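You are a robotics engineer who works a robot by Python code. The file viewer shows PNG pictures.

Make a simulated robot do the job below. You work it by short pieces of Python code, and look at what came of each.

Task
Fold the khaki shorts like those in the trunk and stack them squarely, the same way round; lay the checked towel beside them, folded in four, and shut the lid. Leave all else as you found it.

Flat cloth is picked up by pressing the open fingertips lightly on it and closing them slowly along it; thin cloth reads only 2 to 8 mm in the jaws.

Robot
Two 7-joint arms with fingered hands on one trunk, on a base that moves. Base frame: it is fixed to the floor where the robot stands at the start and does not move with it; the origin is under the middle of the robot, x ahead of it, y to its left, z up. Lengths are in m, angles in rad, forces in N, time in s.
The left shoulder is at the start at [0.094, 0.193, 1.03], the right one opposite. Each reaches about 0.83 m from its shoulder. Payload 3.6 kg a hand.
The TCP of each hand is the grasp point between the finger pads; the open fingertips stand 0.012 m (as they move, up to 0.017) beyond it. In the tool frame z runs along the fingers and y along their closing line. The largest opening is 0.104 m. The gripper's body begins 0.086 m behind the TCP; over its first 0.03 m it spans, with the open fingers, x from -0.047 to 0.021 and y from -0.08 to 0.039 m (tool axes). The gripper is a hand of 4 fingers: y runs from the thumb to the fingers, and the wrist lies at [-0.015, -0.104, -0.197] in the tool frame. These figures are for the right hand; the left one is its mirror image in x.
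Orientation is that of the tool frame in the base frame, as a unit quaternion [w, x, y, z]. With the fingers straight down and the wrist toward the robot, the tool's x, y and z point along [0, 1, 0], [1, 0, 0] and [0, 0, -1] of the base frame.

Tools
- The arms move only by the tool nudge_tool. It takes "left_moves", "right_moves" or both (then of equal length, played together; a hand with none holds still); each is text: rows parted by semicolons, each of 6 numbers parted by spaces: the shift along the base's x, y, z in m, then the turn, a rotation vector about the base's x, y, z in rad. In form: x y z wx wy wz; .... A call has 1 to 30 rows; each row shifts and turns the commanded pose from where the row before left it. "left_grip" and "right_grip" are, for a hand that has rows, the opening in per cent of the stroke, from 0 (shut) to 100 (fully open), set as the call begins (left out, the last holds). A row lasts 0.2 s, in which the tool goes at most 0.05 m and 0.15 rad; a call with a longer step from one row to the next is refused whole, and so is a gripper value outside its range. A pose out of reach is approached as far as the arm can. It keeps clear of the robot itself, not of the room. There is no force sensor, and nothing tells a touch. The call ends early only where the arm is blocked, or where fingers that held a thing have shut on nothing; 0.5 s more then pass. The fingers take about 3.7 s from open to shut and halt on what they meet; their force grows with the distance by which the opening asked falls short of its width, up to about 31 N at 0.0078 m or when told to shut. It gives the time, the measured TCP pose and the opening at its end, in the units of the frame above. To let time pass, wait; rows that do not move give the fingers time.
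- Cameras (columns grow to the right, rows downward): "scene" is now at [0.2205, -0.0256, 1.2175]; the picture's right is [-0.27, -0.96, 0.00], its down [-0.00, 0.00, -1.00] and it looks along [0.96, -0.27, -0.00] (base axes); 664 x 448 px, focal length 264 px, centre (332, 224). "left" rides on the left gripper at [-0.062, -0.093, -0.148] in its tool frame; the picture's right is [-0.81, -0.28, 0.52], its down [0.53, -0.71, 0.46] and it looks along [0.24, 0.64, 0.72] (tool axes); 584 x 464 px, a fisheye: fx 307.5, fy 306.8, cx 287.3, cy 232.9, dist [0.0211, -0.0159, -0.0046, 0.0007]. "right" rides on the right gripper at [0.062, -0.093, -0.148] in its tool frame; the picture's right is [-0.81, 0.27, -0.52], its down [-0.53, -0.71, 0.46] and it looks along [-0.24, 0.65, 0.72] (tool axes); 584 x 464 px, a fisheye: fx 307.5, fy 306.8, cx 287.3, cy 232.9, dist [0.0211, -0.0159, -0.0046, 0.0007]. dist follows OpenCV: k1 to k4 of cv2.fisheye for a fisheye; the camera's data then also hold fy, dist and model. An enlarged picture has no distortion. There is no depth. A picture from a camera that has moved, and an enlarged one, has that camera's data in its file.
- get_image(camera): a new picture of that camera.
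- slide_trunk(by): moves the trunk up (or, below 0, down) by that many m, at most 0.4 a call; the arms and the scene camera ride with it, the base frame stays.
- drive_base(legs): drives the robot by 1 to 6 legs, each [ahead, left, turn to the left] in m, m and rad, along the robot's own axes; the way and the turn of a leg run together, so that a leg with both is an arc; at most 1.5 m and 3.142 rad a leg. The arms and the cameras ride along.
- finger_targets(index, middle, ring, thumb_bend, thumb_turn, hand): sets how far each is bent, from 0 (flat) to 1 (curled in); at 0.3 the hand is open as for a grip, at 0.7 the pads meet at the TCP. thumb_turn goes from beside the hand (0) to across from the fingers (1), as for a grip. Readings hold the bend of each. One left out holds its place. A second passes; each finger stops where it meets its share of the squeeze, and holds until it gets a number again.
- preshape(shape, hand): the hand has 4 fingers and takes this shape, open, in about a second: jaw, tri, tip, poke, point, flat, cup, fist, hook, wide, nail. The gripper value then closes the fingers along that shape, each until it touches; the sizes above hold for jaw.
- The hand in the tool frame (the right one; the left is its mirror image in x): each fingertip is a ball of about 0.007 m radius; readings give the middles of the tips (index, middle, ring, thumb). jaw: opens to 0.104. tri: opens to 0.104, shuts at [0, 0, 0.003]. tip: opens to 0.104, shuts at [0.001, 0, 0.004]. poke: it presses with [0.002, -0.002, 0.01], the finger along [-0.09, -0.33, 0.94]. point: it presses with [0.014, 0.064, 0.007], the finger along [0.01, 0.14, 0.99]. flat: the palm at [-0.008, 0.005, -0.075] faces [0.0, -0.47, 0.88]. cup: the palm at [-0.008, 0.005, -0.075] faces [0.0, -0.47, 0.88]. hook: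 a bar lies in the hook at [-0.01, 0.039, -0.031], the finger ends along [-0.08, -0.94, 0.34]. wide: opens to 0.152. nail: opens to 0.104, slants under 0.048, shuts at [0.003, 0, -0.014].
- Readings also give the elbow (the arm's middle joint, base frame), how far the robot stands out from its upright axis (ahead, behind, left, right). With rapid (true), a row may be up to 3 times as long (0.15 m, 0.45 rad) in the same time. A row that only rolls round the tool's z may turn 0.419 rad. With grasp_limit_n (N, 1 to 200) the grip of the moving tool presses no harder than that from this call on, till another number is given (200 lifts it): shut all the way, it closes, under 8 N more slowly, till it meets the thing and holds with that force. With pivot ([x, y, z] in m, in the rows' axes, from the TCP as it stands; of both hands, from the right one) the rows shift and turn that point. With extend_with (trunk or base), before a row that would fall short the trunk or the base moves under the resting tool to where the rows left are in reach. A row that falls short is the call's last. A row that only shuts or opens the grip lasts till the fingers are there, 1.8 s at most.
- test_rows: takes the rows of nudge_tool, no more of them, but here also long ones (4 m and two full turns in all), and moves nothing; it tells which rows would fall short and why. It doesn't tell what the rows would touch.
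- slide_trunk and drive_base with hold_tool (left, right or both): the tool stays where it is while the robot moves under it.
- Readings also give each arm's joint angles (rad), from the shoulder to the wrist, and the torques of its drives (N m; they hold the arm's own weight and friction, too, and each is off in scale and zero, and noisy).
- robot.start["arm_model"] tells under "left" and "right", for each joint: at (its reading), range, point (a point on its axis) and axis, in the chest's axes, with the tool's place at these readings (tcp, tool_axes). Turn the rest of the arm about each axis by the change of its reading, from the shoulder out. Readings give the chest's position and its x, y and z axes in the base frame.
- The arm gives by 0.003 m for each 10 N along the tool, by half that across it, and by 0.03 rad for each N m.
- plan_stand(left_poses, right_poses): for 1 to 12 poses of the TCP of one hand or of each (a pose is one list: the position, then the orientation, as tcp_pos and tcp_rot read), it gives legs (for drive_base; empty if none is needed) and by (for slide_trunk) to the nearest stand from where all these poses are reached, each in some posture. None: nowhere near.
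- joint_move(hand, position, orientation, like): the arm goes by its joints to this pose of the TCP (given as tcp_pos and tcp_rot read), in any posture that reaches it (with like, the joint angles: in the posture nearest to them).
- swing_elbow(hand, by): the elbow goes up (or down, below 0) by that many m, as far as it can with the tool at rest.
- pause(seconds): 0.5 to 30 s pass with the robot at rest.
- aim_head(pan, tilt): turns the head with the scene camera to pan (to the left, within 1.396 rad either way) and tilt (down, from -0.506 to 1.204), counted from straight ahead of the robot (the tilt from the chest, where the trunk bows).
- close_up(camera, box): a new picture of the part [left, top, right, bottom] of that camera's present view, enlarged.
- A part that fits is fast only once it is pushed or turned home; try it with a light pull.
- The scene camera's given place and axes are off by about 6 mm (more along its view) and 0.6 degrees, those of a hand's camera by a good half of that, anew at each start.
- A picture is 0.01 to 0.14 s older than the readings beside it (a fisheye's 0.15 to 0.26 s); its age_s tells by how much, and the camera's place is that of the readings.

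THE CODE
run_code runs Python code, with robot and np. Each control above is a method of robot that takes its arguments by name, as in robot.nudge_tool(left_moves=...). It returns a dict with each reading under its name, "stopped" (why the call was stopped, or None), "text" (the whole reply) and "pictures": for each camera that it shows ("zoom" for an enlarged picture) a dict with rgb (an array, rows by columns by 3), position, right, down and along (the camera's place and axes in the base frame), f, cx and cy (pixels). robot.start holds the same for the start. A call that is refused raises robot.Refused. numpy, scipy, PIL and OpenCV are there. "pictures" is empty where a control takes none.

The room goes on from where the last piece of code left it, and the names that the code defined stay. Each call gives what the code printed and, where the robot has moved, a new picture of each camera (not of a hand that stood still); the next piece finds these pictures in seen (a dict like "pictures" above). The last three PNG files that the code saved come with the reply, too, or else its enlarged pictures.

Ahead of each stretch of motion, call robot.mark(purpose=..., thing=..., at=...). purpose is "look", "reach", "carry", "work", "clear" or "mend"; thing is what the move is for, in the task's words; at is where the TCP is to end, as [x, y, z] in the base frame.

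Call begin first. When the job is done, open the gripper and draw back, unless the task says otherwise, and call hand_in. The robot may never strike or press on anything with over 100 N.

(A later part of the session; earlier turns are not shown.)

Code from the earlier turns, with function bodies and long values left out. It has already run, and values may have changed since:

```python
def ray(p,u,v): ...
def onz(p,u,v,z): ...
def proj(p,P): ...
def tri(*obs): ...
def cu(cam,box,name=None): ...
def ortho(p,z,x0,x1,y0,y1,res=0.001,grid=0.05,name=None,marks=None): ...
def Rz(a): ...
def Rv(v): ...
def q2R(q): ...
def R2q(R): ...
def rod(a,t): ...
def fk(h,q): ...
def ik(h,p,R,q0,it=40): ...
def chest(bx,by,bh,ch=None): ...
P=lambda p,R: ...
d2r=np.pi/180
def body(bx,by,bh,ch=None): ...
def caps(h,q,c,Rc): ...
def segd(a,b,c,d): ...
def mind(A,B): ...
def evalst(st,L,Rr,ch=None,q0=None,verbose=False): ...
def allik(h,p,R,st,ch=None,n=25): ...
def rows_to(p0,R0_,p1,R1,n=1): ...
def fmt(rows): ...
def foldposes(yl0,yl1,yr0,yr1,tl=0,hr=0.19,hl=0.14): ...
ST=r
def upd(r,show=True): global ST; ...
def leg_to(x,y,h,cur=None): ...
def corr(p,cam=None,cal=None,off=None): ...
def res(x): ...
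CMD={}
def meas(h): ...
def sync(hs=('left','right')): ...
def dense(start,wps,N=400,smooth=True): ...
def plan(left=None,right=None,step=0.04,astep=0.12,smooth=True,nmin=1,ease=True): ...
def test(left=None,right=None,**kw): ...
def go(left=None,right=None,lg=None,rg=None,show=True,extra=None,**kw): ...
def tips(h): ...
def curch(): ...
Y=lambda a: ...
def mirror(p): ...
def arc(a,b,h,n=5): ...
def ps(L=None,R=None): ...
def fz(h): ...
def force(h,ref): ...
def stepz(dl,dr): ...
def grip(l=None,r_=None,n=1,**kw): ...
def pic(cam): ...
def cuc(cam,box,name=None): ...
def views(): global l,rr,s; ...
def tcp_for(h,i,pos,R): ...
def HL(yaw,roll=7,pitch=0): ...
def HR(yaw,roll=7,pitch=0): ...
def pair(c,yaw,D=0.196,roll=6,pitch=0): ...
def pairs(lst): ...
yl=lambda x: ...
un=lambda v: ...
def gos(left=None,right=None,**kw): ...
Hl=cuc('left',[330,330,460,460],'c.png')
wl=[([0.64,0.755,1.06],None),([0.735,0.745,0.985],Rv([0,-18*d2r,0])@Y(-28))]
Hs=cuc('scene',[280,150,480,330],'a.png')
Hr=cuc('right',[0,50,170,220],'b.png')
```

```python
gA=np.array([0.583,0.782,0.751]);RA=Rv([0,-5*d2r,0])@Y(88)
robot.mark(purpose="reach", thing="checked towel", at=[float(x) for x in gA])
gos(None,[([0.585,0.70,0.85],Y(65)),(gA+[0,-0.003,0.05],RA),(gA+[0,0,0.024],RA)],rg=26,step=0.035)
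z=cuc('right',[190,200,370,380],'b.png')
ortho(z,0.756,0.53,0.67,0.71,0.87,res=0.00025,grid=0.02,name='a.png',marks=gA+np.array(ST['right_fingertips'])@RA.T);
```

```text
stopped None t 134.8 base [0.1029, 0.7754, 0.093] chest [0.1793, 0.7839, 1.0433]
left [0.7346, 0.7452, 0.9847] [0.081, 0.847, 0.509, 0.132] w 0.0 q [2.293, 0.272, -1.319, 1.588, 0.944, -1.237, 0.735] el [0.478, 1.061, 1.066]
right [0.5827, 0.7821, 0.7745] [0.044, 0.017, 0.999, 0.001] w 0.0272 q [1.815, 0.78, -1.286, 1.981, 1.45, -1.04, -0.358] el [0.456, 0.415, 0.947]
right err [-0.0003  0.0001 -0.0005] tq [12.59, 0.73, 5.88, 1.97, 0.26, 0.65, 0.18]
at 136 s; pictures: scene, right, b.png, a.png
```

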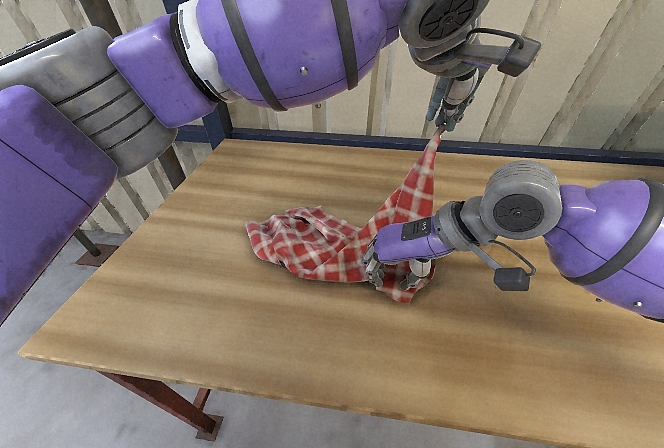

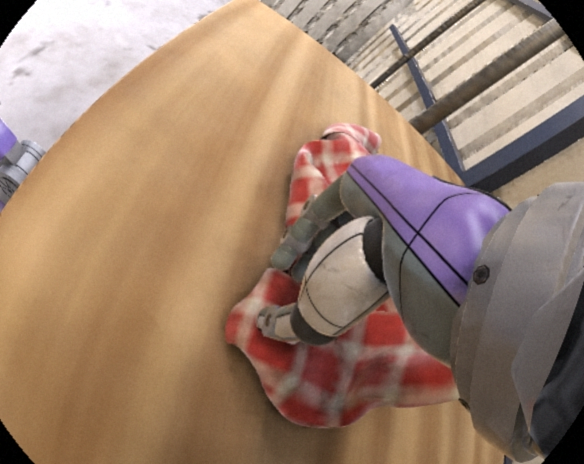

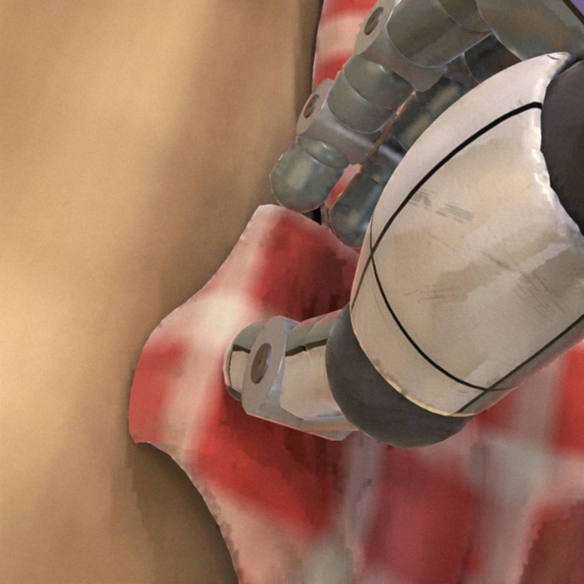

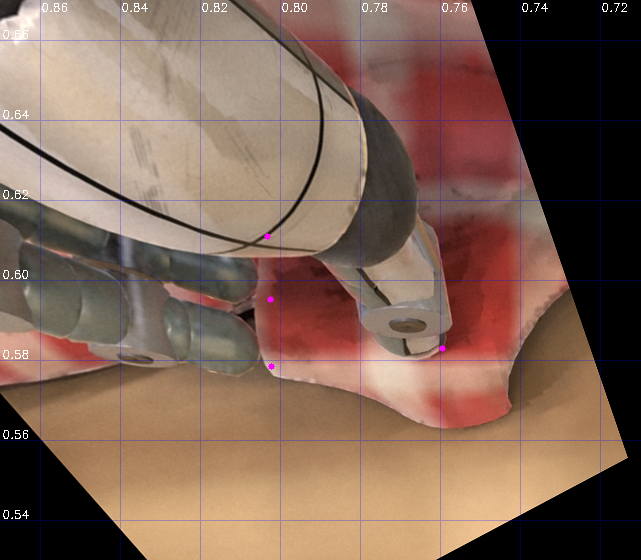

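```python
RA=Rv([0,-4*d2r,0])@Y(90)
go(right=[([0.579,0.781,0.760],RA)],step=0.008,show=False)
TQ={h:fz(h)[1] for h in CMD}
stepz(None,-0.009)
robot.mark(purpose="work", thing="checked towel", at=[0.579,0.781,0.751])
grip(None,0,n=1)
z=cuc('right',[190,200,370,380],'b.png')
```

```text
right cmd 0.751 meas 0.7535 F [-0.8 -2.4  6.6] tips [0.7492 0.7499 0.7547 0.7508] [0.6, 0.6, 0.59, 0.59, 1.0] 0.0276
stopped None t 143.3
right [0.5796, 0.781, 0.7522] 0.0 [0.71, 0.72, 0.72, 0.74, 1.0] [[0.006, 0.001, 0.0027], [-0.0099, -0.0001, 0.0028], [-0.0271, 0.0006, 0.0008], [-0.0008, 0.0004, 0.0005]]
at 143 s; pictures: scene, right, b.png
```

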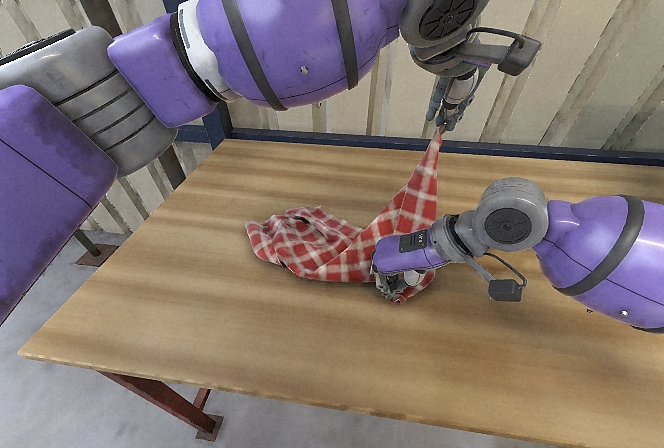

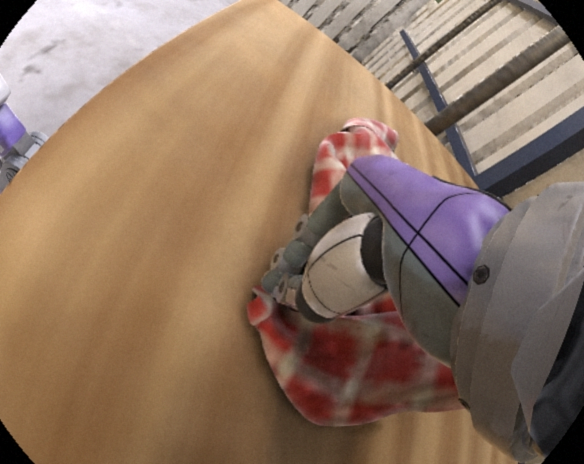

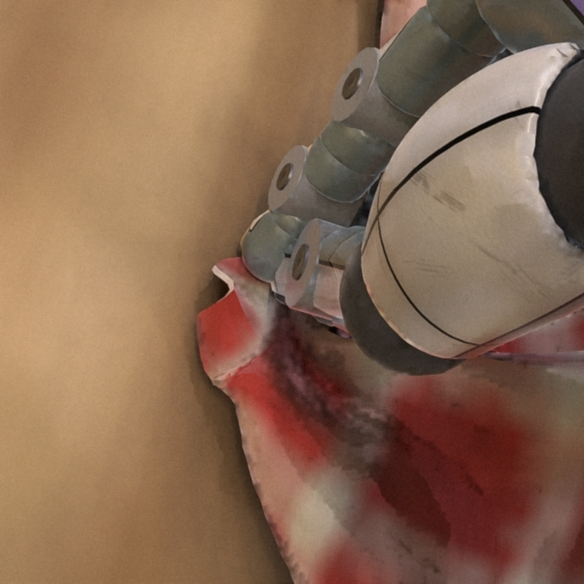

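```python
robot.mark(purpose="carry", thing="checked towel", at=[0.62,0.60,0.92])
gos([([0.735,0.80,1.0],None)],[([0.582,0.765,0.79],None),([0.60,0.70,0.85],Y(70))],step=0.022)
Hs=cuc('scene',[280,130,520,330],'a.png')
```

```text
stopped None t 145.5 base [0.1029, 0.7754, 0.093] chest [0.1792, 0.7837, 1.0442]
left [0.7352, 0.8001, 0.9994] [0.081, 0.847, 0.509, 0.132] w 0.0 q [2.304, 0.417, -1.293, 1.653, 1.023, -1.22, 0.654] el [0.462, 1.104, 1.07]
right [0.6003, 0.6995, 0.8497] [0.0, 0.175, 0.985, 0.002] w 0.0 q [1.927, 1.012, -1.183, 2.033, 1.6, -1.127, -0.155] el [0.418, 0.361, 0.992]
left err [ 0.0002  0.0001 -0.0006] tq [17.75, 0.19, 6.89, -0.88, -0.69, 0.63, 0.16]
right err [ 0.0003 -0.0005 -0.0003] tq [11.92, 1.81, 6.04, 1.43, 0.24, 0.67, 0.21]
at 146 s; pictures: scene, right, left, a.png
```

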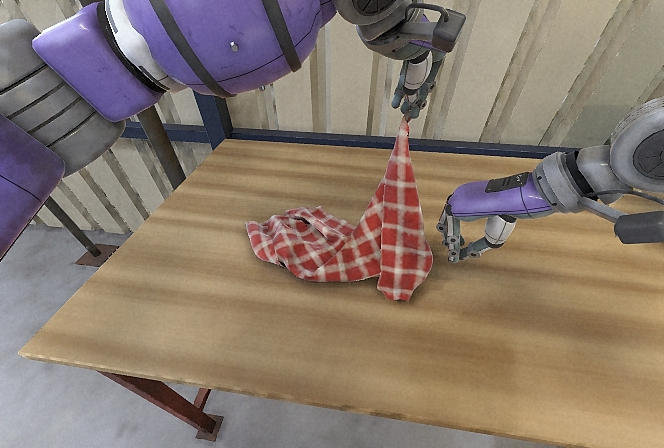

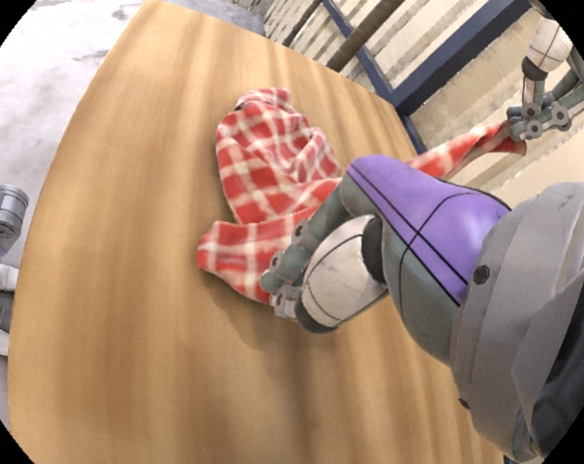

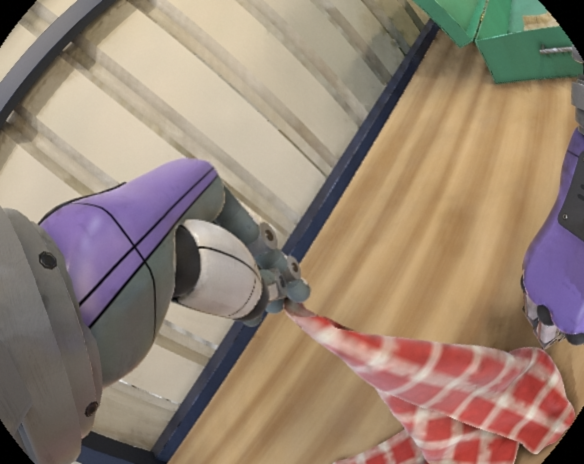

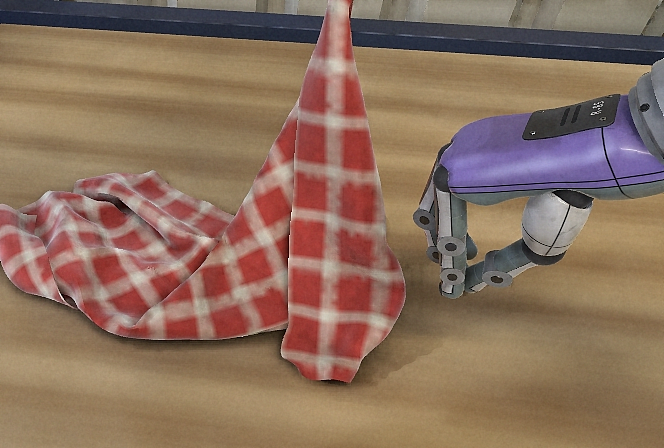

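```python
print(ST['right_fingertips'],ST['right_bend'])
Hs=cuc('scene',[350,235,460,320],'a.png');Hr=cuc('right',[180,190,300,310],'b.png');Hl=cuc('left',[470,330,584,464],'c.png')
```

```text
[[0.0072, 0.0022, 0.0043], [-0.0129, 0.0033, 0.0046], [-0.0268, 0.0033, -0.0001], [-0.0032, -0.0066, 0.0003]] [0.7, 0.7, 0.71, 0.67, 1.0]
at 146 s; pictures: a.png, b.png, c.png
```

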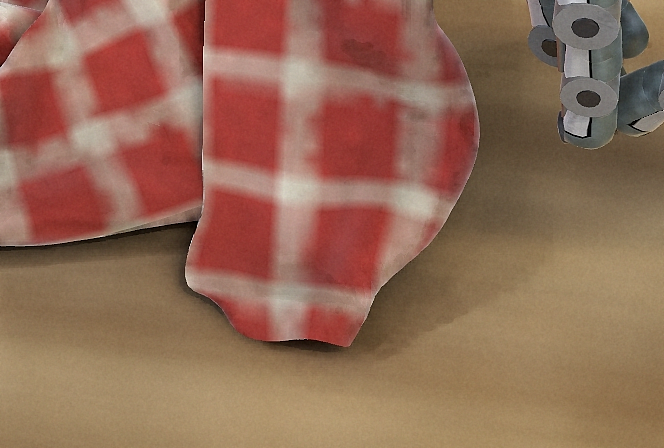

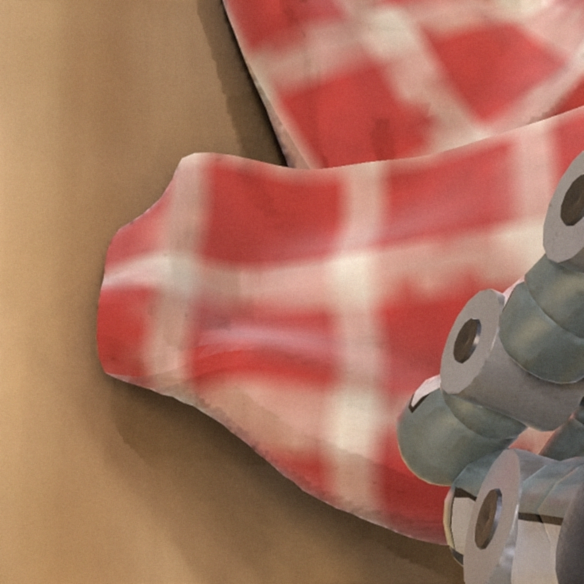

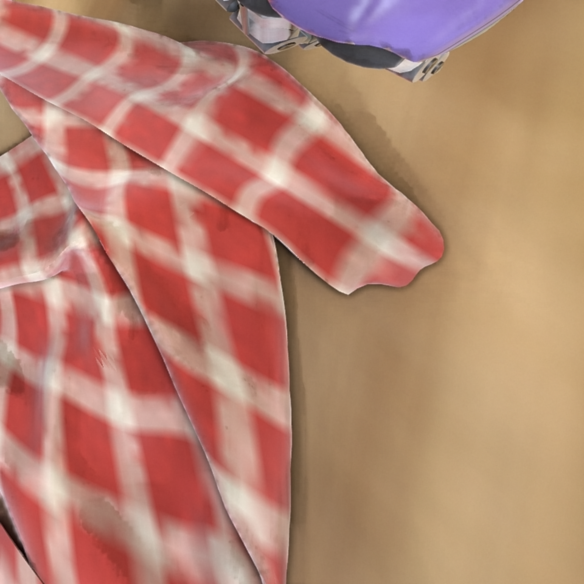

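```python
print('A',tri((Hs,186,283),(Hr,186,154),(Hl,349,294)))
print('s1h1',tri((Hs,291,297),(Hr,175,272),(Hl,382,240)))
print('s1h2',tri((Hs,296,187),(Hr,357,272),(Hl,272,175)))
print('fold',tri((Hs,349,346),(Hr,103,372)))
print('tip',tri((Hs,243,337),(Hr,115,233),(Hl,402,287)))
print('edge h2',tri((Hs,202,172),(Hr,362,161),(Hl,238,210)))
for z_,u,v in((Hs,200,215),(Hr,290,166),(Hl,274,237)): print([onz(z_,u,v,zz).round(3) for zz in(0.745,0.752)])
ortho(Hr,0.757,0.52,0.68,0.71,0.87,res=0.00025,grid=0.02,name='a.png');ortho(Hl,0.75,0.52,0.68,0.71,0.87,res=0.00025,grid=0.02,name='b.png');
```

```text
A (array([0.5817, 0.802 , 0.7481]), [0.0002, 0.0004, 0.0004])
s1h1 (array([0.5805, 0.7695, 0.7547]), [0.0012, 0.0004, 0.0012])
s1h2 (array([0.6151, 0.7732, 0.7668]), [0.0019, 0.0004, 0.0022])
fold (array([0.5713, 0.7483, 0.7481]), [0.0001, 0.0001])
tip (array([0.5709, 0.7824, 0.7412]), [0.0016, 0.0004, 0.0014])
edge h2 (array([0.6185, 0.8032, 0.7613]), [0.0008, 0.0014, 0.0013])
[array([0.612, 0.8  , 0.745]), array([0.607, 0.801, 0.752])]
[array([0.607, 0.809, 0.745]), array([0.604, 0.804, 0.752])]
[array([0.607, 0.803, 0.745]), array([0.606, 0.803, 0.752])]
at 146 s; pictures: a.png, b.png
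```

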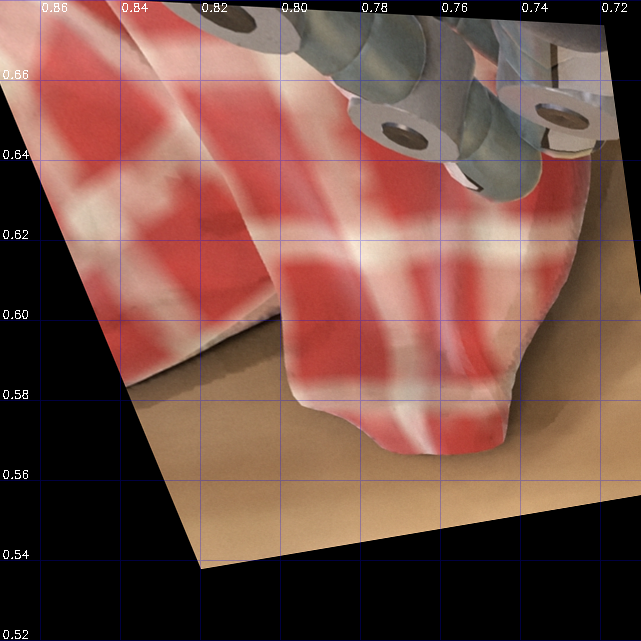

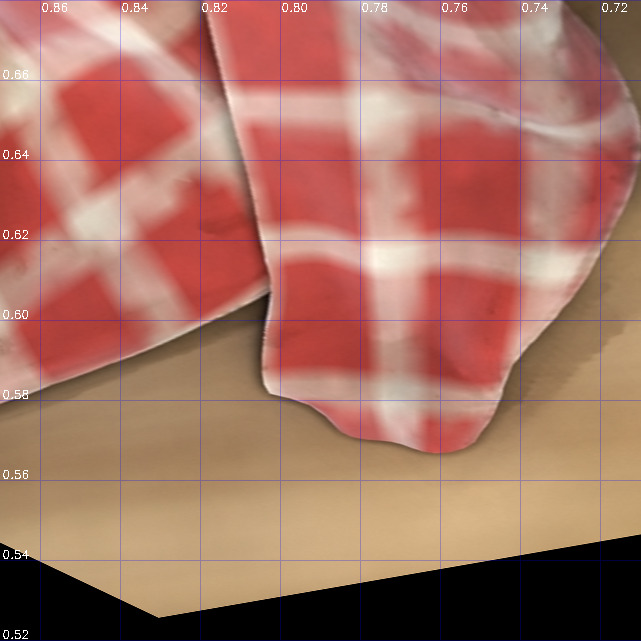

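```python
gA=np.array([0.591,0.7745,0.752]);RA=Rv([0,-2*d2r,0])@Y(102)
robot.mark(purpose="mend", thing="checked towel", at=[float(x) for x in gA])
gos(None,[(gA+[0,-0.012,0.06],RA),(gA+[0,0,0.03],RA)],rg=32,step=0.02,nmin=7,show=False)
print(ST['right_grip_width'])
gos(None,[(gA+[0,0,0.008],RA)],step=0.012,show=False)
TQ={h:fz(h)[1] for h in CMD}
stepz(None,-0.008)
z=cuc('right',[190,200,370,380],'a.png')
```

```text
0.0355
right cmd 0.752 meas 0.7536 F [ 0.  -0.7  4.1] tips [0.7492 0.7498 0.7546 0.75  ] [0.62, 0.61, 0.66, 0.62, 1.0] 0.0226
at 150 s; pictures: scene, right, a.png
```

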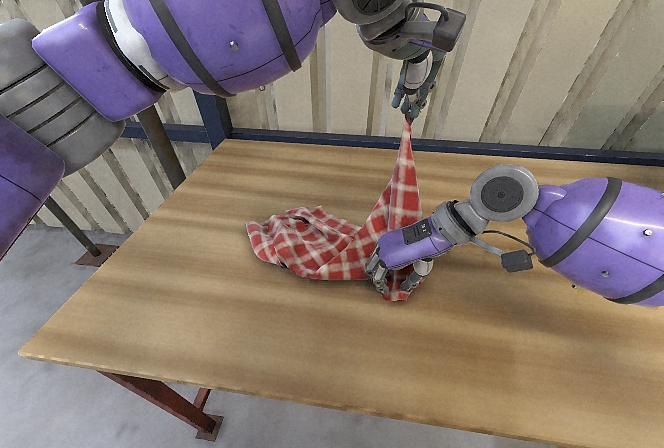

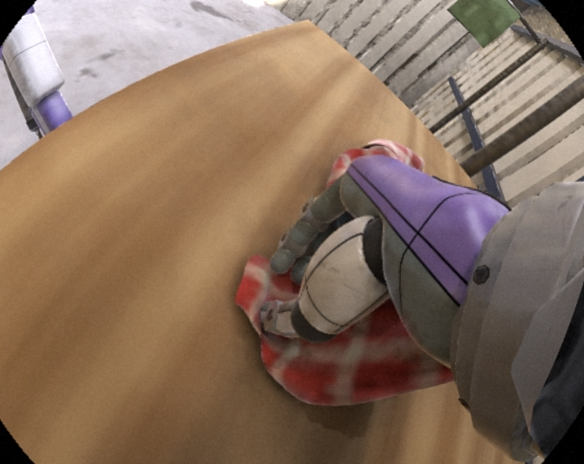

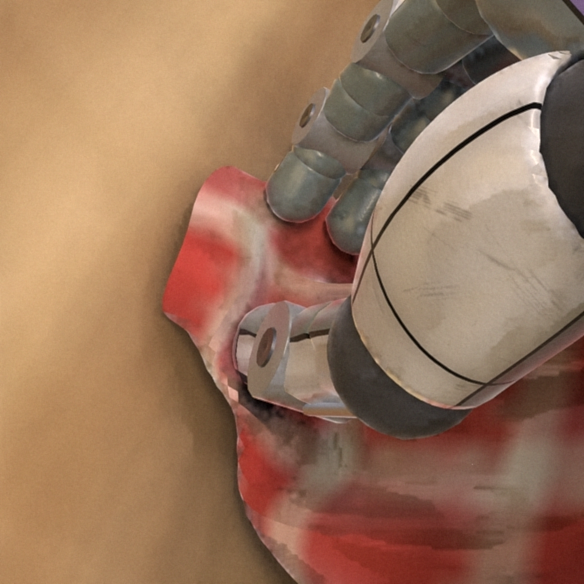

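```python
robot.mark(purpose="work", thing="checked towel", at=[float(x) for x in gA])
grip(None,0,n=2,grasp_limit_n=10)
z=cuc('right',[190,200,370,380],'a.png')
go(right=[(gA+[0,-0.004,0.04],RA)],step=0.01,show=False)
print(ST['right_fingertips'],ST['right_bend'],ST['right_grip_width'])
z=cuc('right',[190,200,370,380],'b.png');z=cuc('scene',[340,220,460,320],'c.png')
```

```text
stopped None t 150.7
right [0.5912, 0.7741, 0.7523] 0.0133 [0.7, 0.67, 0.68, 0.65, 1.0] [[0.0055, 0.0086, 0.003], [-0.0107, 0.0119, 0.0029], [-0.026, 0.0112, 0.0001], [0.0002, -0.0056, -0.0003]]
[[0.0059, 0.0057, 0.0024], [-0.0116, 0.007, 0.0034], [-0.0275, 0.0045, -0.0013], [0.0003, -0.0029, -0.0003]] [0.71, 0.7, 0.71, 0.73, 1.0] 0.0047
at 154 s; pictures: scene, right, a.png, b.png, c.png
```

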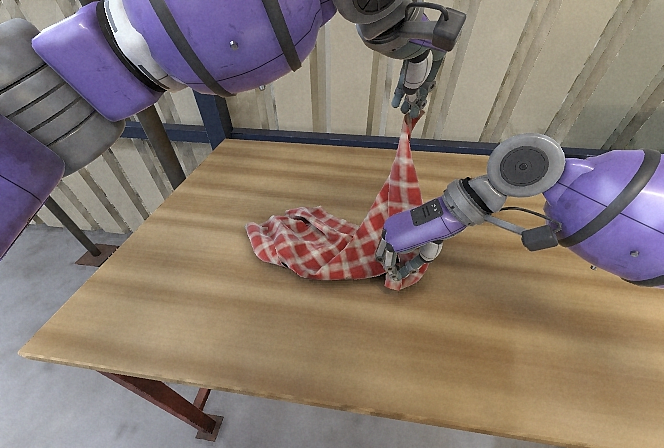

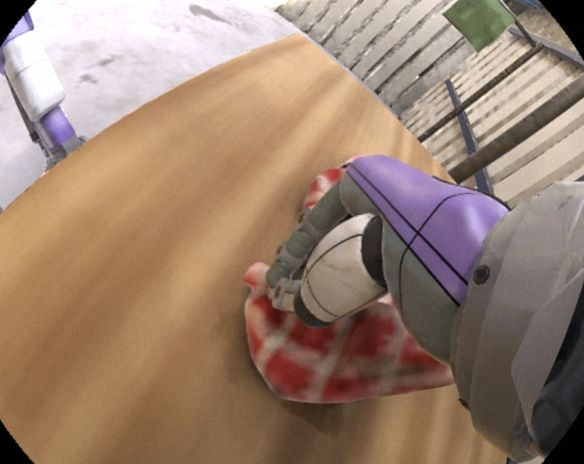

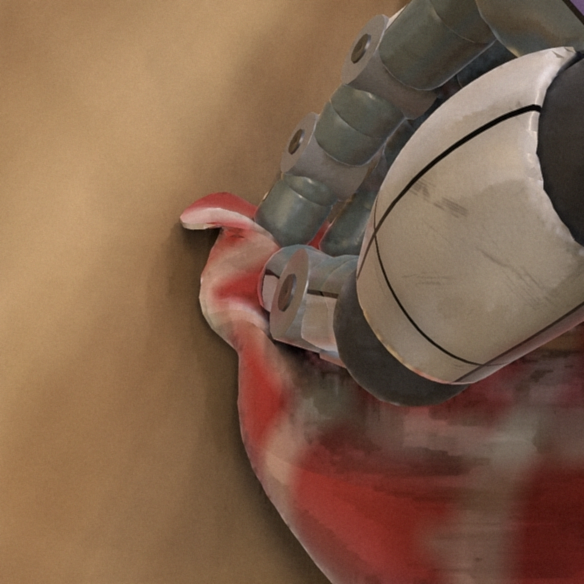

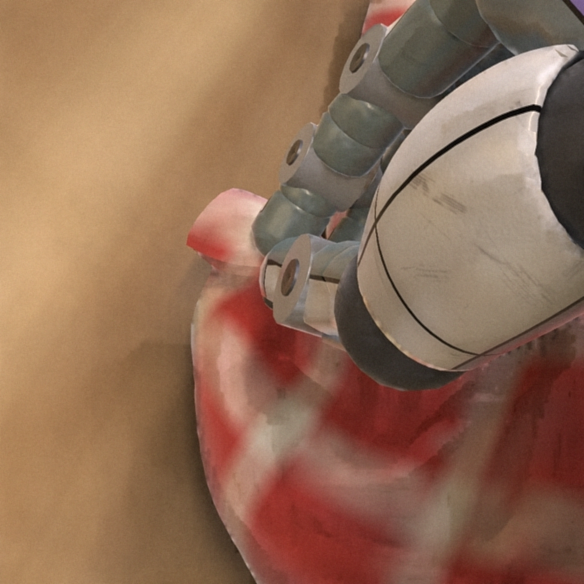

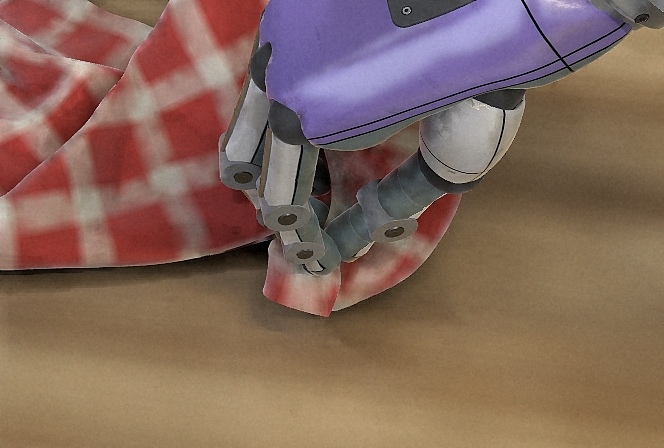

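```python
robot.mark(purpose="work", thing="checked towel", at=[0.69,0.90,1.27])
Pm=lambda a: Rv([0,a*d2r,0])
wl=[([0.735,0.84,1.04],None),([0.715,0.885,1.14],Pm(-22)@Y(-22)),([0.69,0.905,1.27],Pm(-28)@Y(-15))]
wr=[([0.61,0.70,0.90],Y(88)),([0.67,0.635,1.08],Pm(-14)@Y(60)),([0.715,0.622,1.27],Pm(-28)@Y(40))]
pl=plan(wl,wr,step=0.025);print(np.linalg.norm(pl['left'][1]-pl['right'][1],axis=1).round(3))
gos(wl,wr,step=0.025)
print(ST['right_fingertips'],ST['left_fingertips'])
```

```text
[0.255 0.25  0.244 0.239 0.236 0.234 0.234 0.235 0.237 0.24  0.243 0.248
 0.252 0.257 0.26  0.263 0.266 0.269 0.272 0.275 0.278 0.281 0.283 0.284]
stopped None t 158.6 base [0.1029, 0.7754, 0.093] chest [0.1792, 0.7838, 1.0442]
left [0.6901, 0.9052, 1.27] [0.147, 0.77, 0.591, 0.19] w 0.0002 q [2.71, 0.464, -1.023, 1.398, 1.178, -1.531, 0.506] el [0.412, 1.116, 1.186]
right [0.7148, 0.6216, 1.2698] [0.219, 0.41, 0.88, 0.102] w 0.0049 q [2.726, 0.703, -1.012, 1.279, 1.433, -1.513, -0.087] el [0.44, 0.43, 1.173]
left err [0.0001 0.0002 0.    ] tq [14.05, -0.3, 4.01, -1.37, -0.83, 0.93, 0.2]
right err [-0.0002 -0.0004 -0.0002] tq [12.38, -2.38, 3.6, 0.76, -0.18, 1.4, 0.28]
[[0.0059, 0.0057, 0.0024], [-0.0116, 0.007, 0.0034], [-0.0275, 0.0045, -0.0013], [0.0001, -0.0022, -0.0003]] [[-0.0106, 0.0031, 0.0036], [0.0121, 0.0001, 0.0035], [0.0284, 0.0044, 0.0007], [0.0003, 0.0037, -0.0052]]
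at 159 s; pictures: scene, right, left
```

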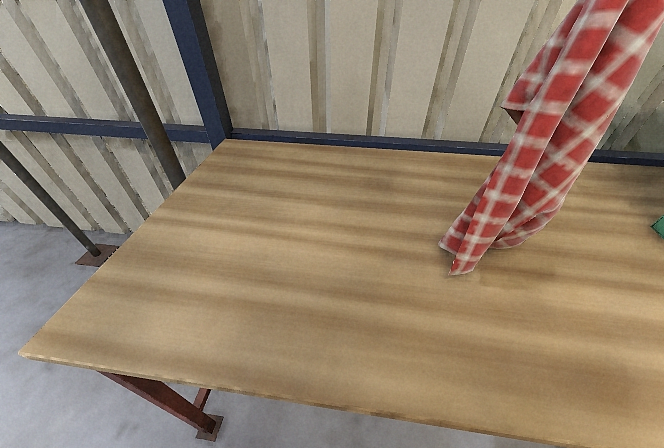

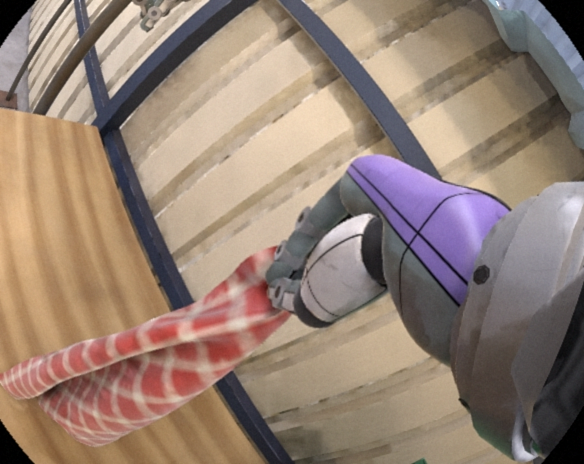

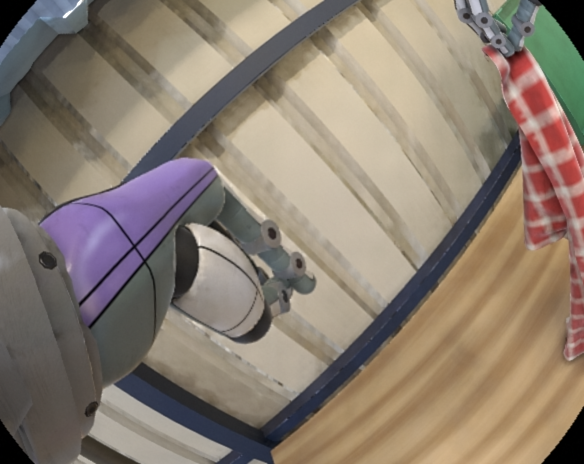

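```python
Hs=cuc('scene',[420,0,664,290],'a.png');Hl=cuc('left',[460,130,584,380],'b.png');Hr=cuc('right',[0,230,310,464],'c.png')
```

```text
at 162 s; pictures: a.png, b.png, c.png
```

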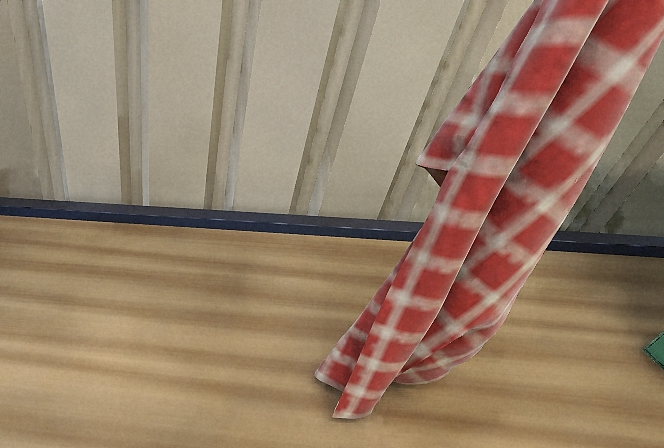

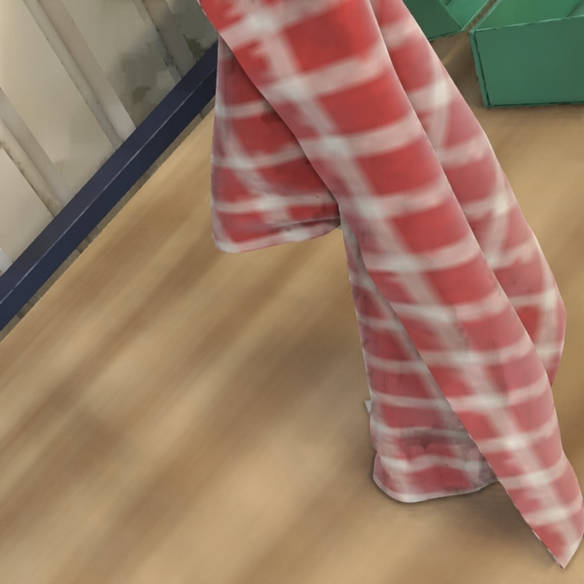

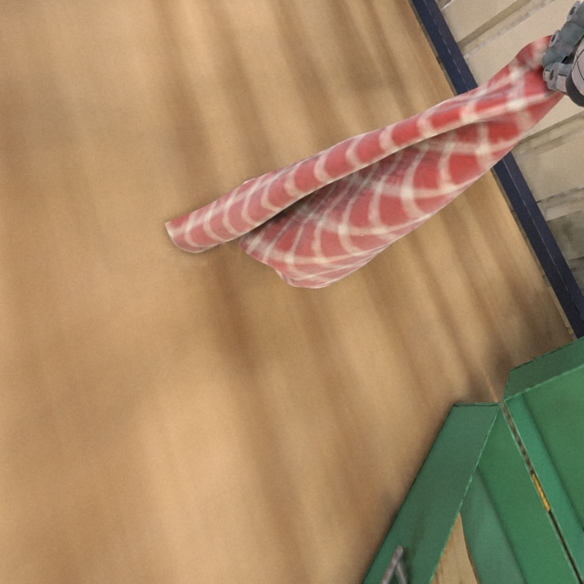

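```python
print('D',tri((Hs,333,416),(Hl,565,568),(Hr,165,224)))
print('Bfold',tri((Hs,416,163),(Hl,217,247)))
print('low',tri((Hs,315,375),(Hl,385,490)))
D1=cuc('scene',[410,190,540,290],'a.png');D2=cuc('left',[540,290,584,380],'b.png');D3=cuc('right',[0,340,120,464],'c.png')
```

```text
D (array([0.6481, 0.6798, 0.7578]), [0.0008, 0.0012, 0.0006])
Bfold (array([0.7945, 0.6602, 0.999 ]), [0.0007, 0.0007])
low (array([0.7253, 0.6932, 0.745 ]), [0.0002, 0.0002])
at 162 s; pictures: a.png, b.png, c.png
```

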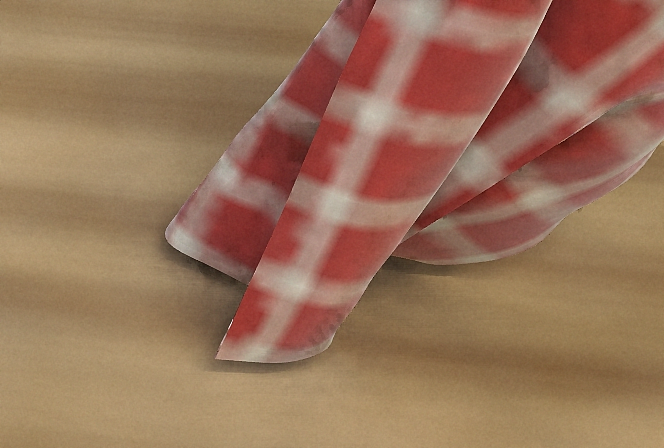

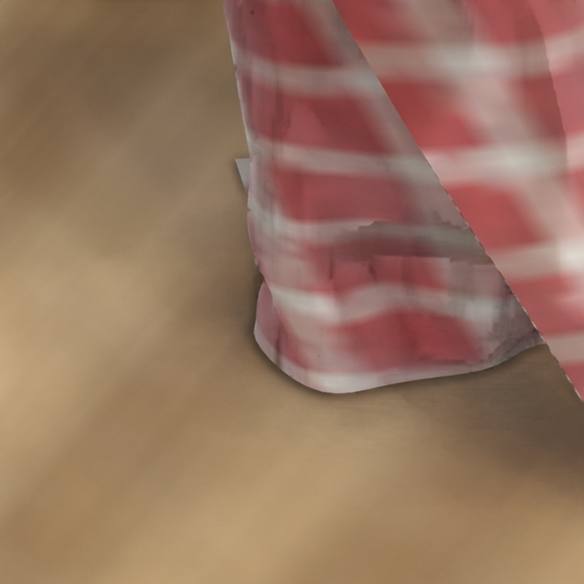

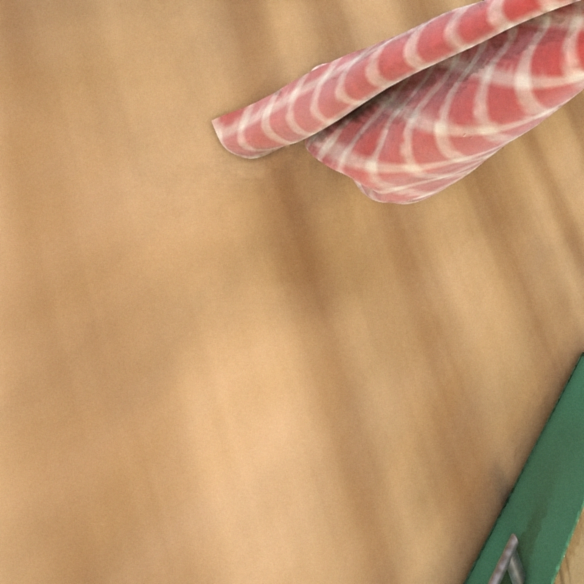

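```python
pts={}
for nm,a,b in (('c1',(293,287),(548,512)),('c2',(333,205),(512,443)),('c3',(372,118),(478,385))):
    X,e=tri((D1,*a),(Hl,*b));pts[nm]=X;print(nm,X,e,proj(D3,X).round(0))
for nm,a,b in (('e1',(256,275),(522,515)),('e2',(293,180),(483,455)),('e3',(330,95),(445,395))):
    X,e=tri((D1,*a),(Hl,*b));pts[nm]=X;print(nm,X,e,proj(D3,X).round(0))
print('fold',tri((D1,328,347),(D3,262,157)),'mid',tri((D1,270,362),(D3,228,150)))
```

```text
c1 [0.6592 0.6626 0.7935] [0.0012, 0.0012] [[247. 123.]]
c2 [0.6812 0.6473 0.8217] [0.0061, 0.0061] [[300. 117.]]
c3 [0.6992 0.6371 0.8547] [0.0113, 0.0113] [[345. 107.]]
e1 [0.6648 0.6735 0.7911] [0.0003, 0.0003] [[255. 107.]]
e2 [0.6828 0.6656 0.8291] [0.0047, 0.0047] [[303.  94.]]
e3 [0.7041 0.6539 0.8582] [0.0102, 0.0102] [[351.  85.]]
fold (array([0.6738, 0.6315, 0.748 ]), [0.0007, 0.0007]) mid (array([0.6583, 0.653 , 0.7468]), [0.0025, 0.0025])
at 162 s; pictures: none, as the robot has not moved
```

```python
gD=np.array([0.657,0.658,0.774]);RD=HL(0,42,0);zD=RD[:,2]
robot.mark(purpose="mend", thing="checked towel", at=[float(x) for x in gD])
gos([([0.665,0.84,1.0],HL(-6,22,-10)),(gD-0.045*zD+[0,0.02,0],RD)],None,lg=38,step=0.042)
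D1=cuc('scene',[390,190,520,290],'a.png');D2=cuc('left',[230,190,430,390],'b.png');D3=cuc('right',[0,340,120,464],'c.png')
print(ST['left_fingertips'])
```

```text
stopped None t 165.4 base [0.1029, 0.7754, 0.093] chest [0.1793, 0.7838, 1.0438]
left [0.6566, 0.7085, 0.8075] [0.254, 0.659, 0.661, -0.254] w 0.0403 q [1.651, 0.429, -1.197, 1.868, 0.663, -0.988, 1.541] el [0.424, 1.105, 0.886]
right [0.7149, 0.6214, 1.2696] [0.22, 0.41, 0.879, 0.102] w 0.0049 q [2.726, 0.703, -1.012, 1.279, 1.433, -1.513, -0.089] el [0.44, 0.43, 1.172]
left err [-0.0004  0.0004  0.0001] tq [15.15, 0.23, 6.27, 3.34, -0.63, 0.79, 0.12]
[[-0.0061, 0.0272, 0.0042], [0.0108, 0.0271, 0.0039], [0.0287, 0.0273, -0.0003], [0.0001, -0.0278, 0.0032]]
at 165 s; pictures: scene, left, a.png, b.png, c.png
```

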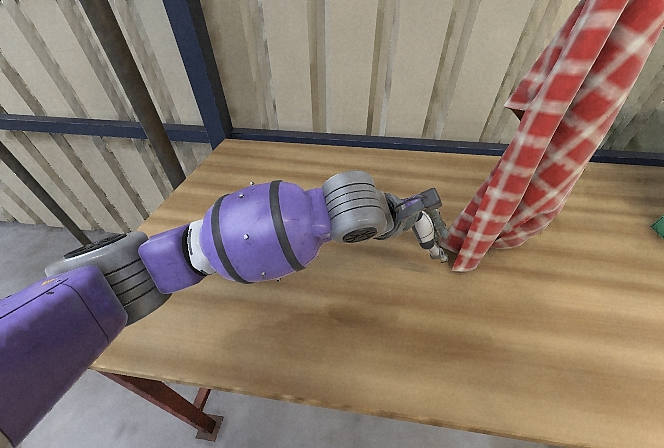

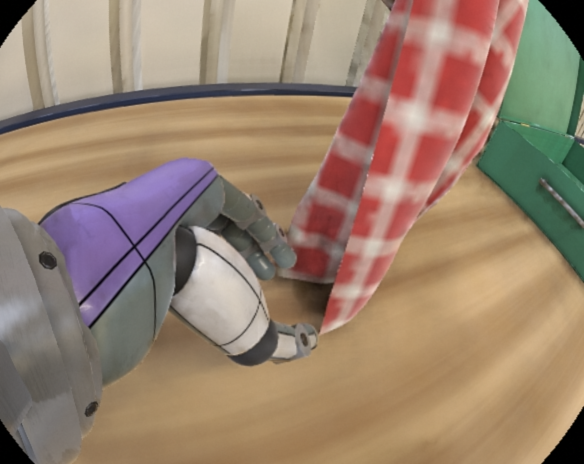

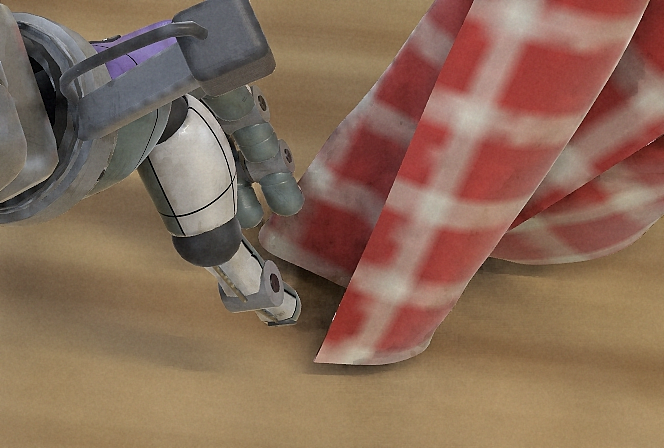

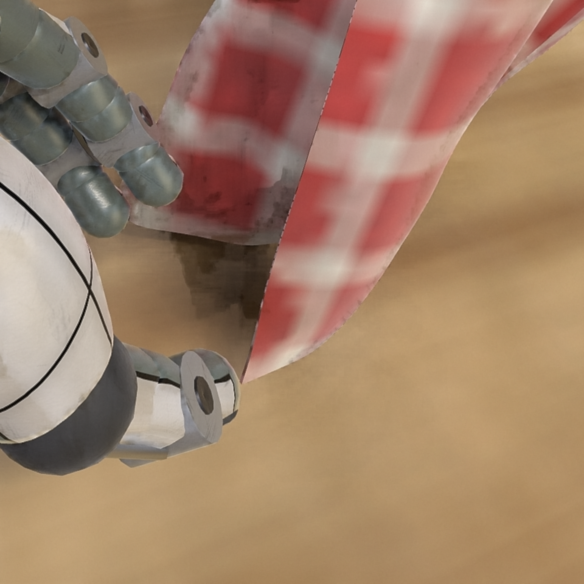

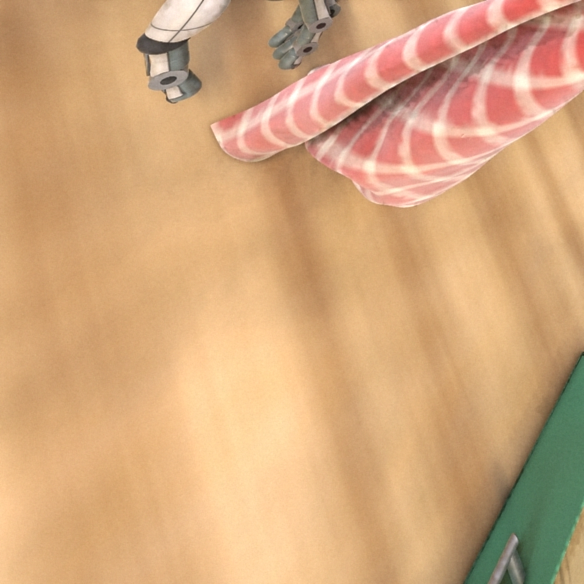

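```python
print('D',tri((D1,314,361),(D2,241,384),(D3,210,123)))
print('c1',tri((D1,392,286),(D2,329,267)),'c2',tri((D1,432,204),(D2,377,155)))
print('e1',tri((D1,353,275),(D2,272,266)),'e2',tri((D1,389,190),(D2,311,145)))
print('bottom stripe',tri((D1,368,363),(D2,292,362)))
print('fold',tri((D1,428,347),(D3,262,160)))
```

```text
D (array([0.6468, 0.6783, 0.7567]), [0.0013, 0.0011, 0.0007])
c1 (array([0.6555, 0.6607, 0.7979]), [0.0009, 0.0009]) c2 (array([0.6603, 0.6599, 0.8375]), [0.0015, 0.0015])
e1 (array([0.6601, 0.674 , 0.7953]), [0.0012, 0.0012]) e2 (array([0.667 , 0.6731, 0.8353]), [0.0013, 0.0013])
bottom stripe (array([0.6508, 0.6583, 0.7556]), [0.0028, 0.0028])
fold (array([0.673 , 0.6285, 0.7499]), [0.001, 0.001])
at 165 s; pictures: none, as the robot has not moved
```

```python
gD=np.array([0.654,0.659,0.777])
robot.mark(purpose="reach", thing="checked towel", at=[float(x) for x in gD])
go([(gD+[0.001,0.02,0.008],RD),(gD,RD)],None,lg=27,step=0.012,show=False)
D1=cuc('scene',[410,200,520,290],'a.png');D2=cuc('left',[220,200,400,380],'b.png');D3=cuc('right',[0,340,90,430],'c.png')
```

```text
at 167 s; pictures: scene, left, a.png, b.png, c.png
```

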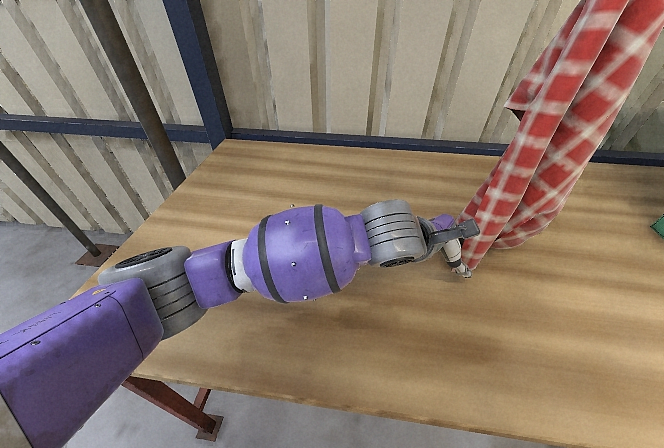

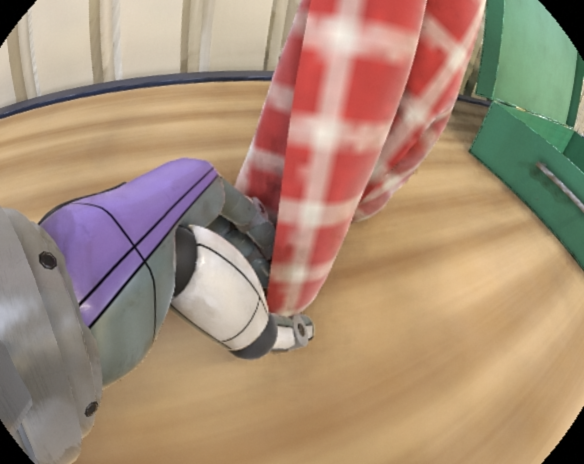

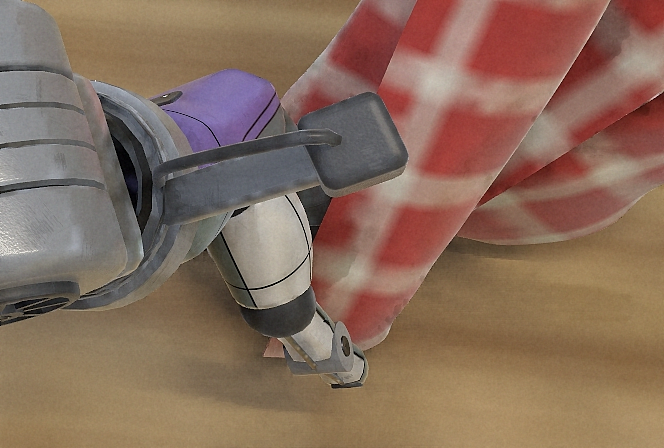

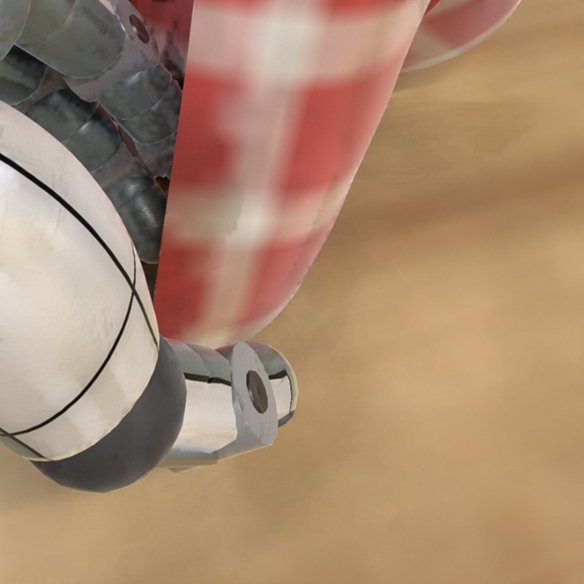

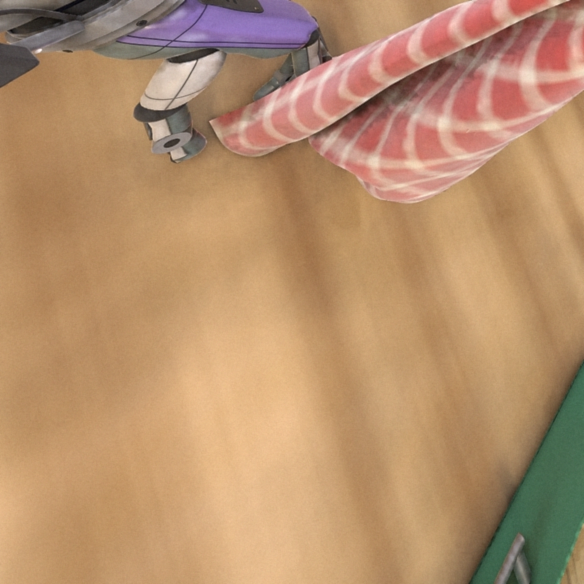

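```python
robot.mark(purpose="work", thing="checked towel", at=[0.654,0.655,0.777])
go([(gD+[0,-0.004,0],RD)],None,show=False)
grip(0,None,n=6,grasp_limit_n=10)
D1=cuc('scene',[410,200,520,290],'a.png');D2=cuc('left',[220,200,400,380],'b.png')
print(ST['right_grip_width'],ST['right_fingertips'])
```

```text
stopped None t 169.7
left [0.654, 0.6556, 0.7773] 0.0 [0.69, 0.7, 0.72, 0.7, 1.0] [[-0.0071, 0.0065, 0.0051], [0.0099, 0.0057, 0.0038], [0.0283, -0.0005, -0.0004], [0.0, -0.007, 0.003]]
0.0049 [[0.0059, 0.0057, 0.0024], [-0.0116, 0.007, 0.0034], [-0.0275, 0.0045, -0.0013], [0.0001, -0.0022, -0.0003]]
at 170 s; pictures: scene, left, a.png, b.png
```

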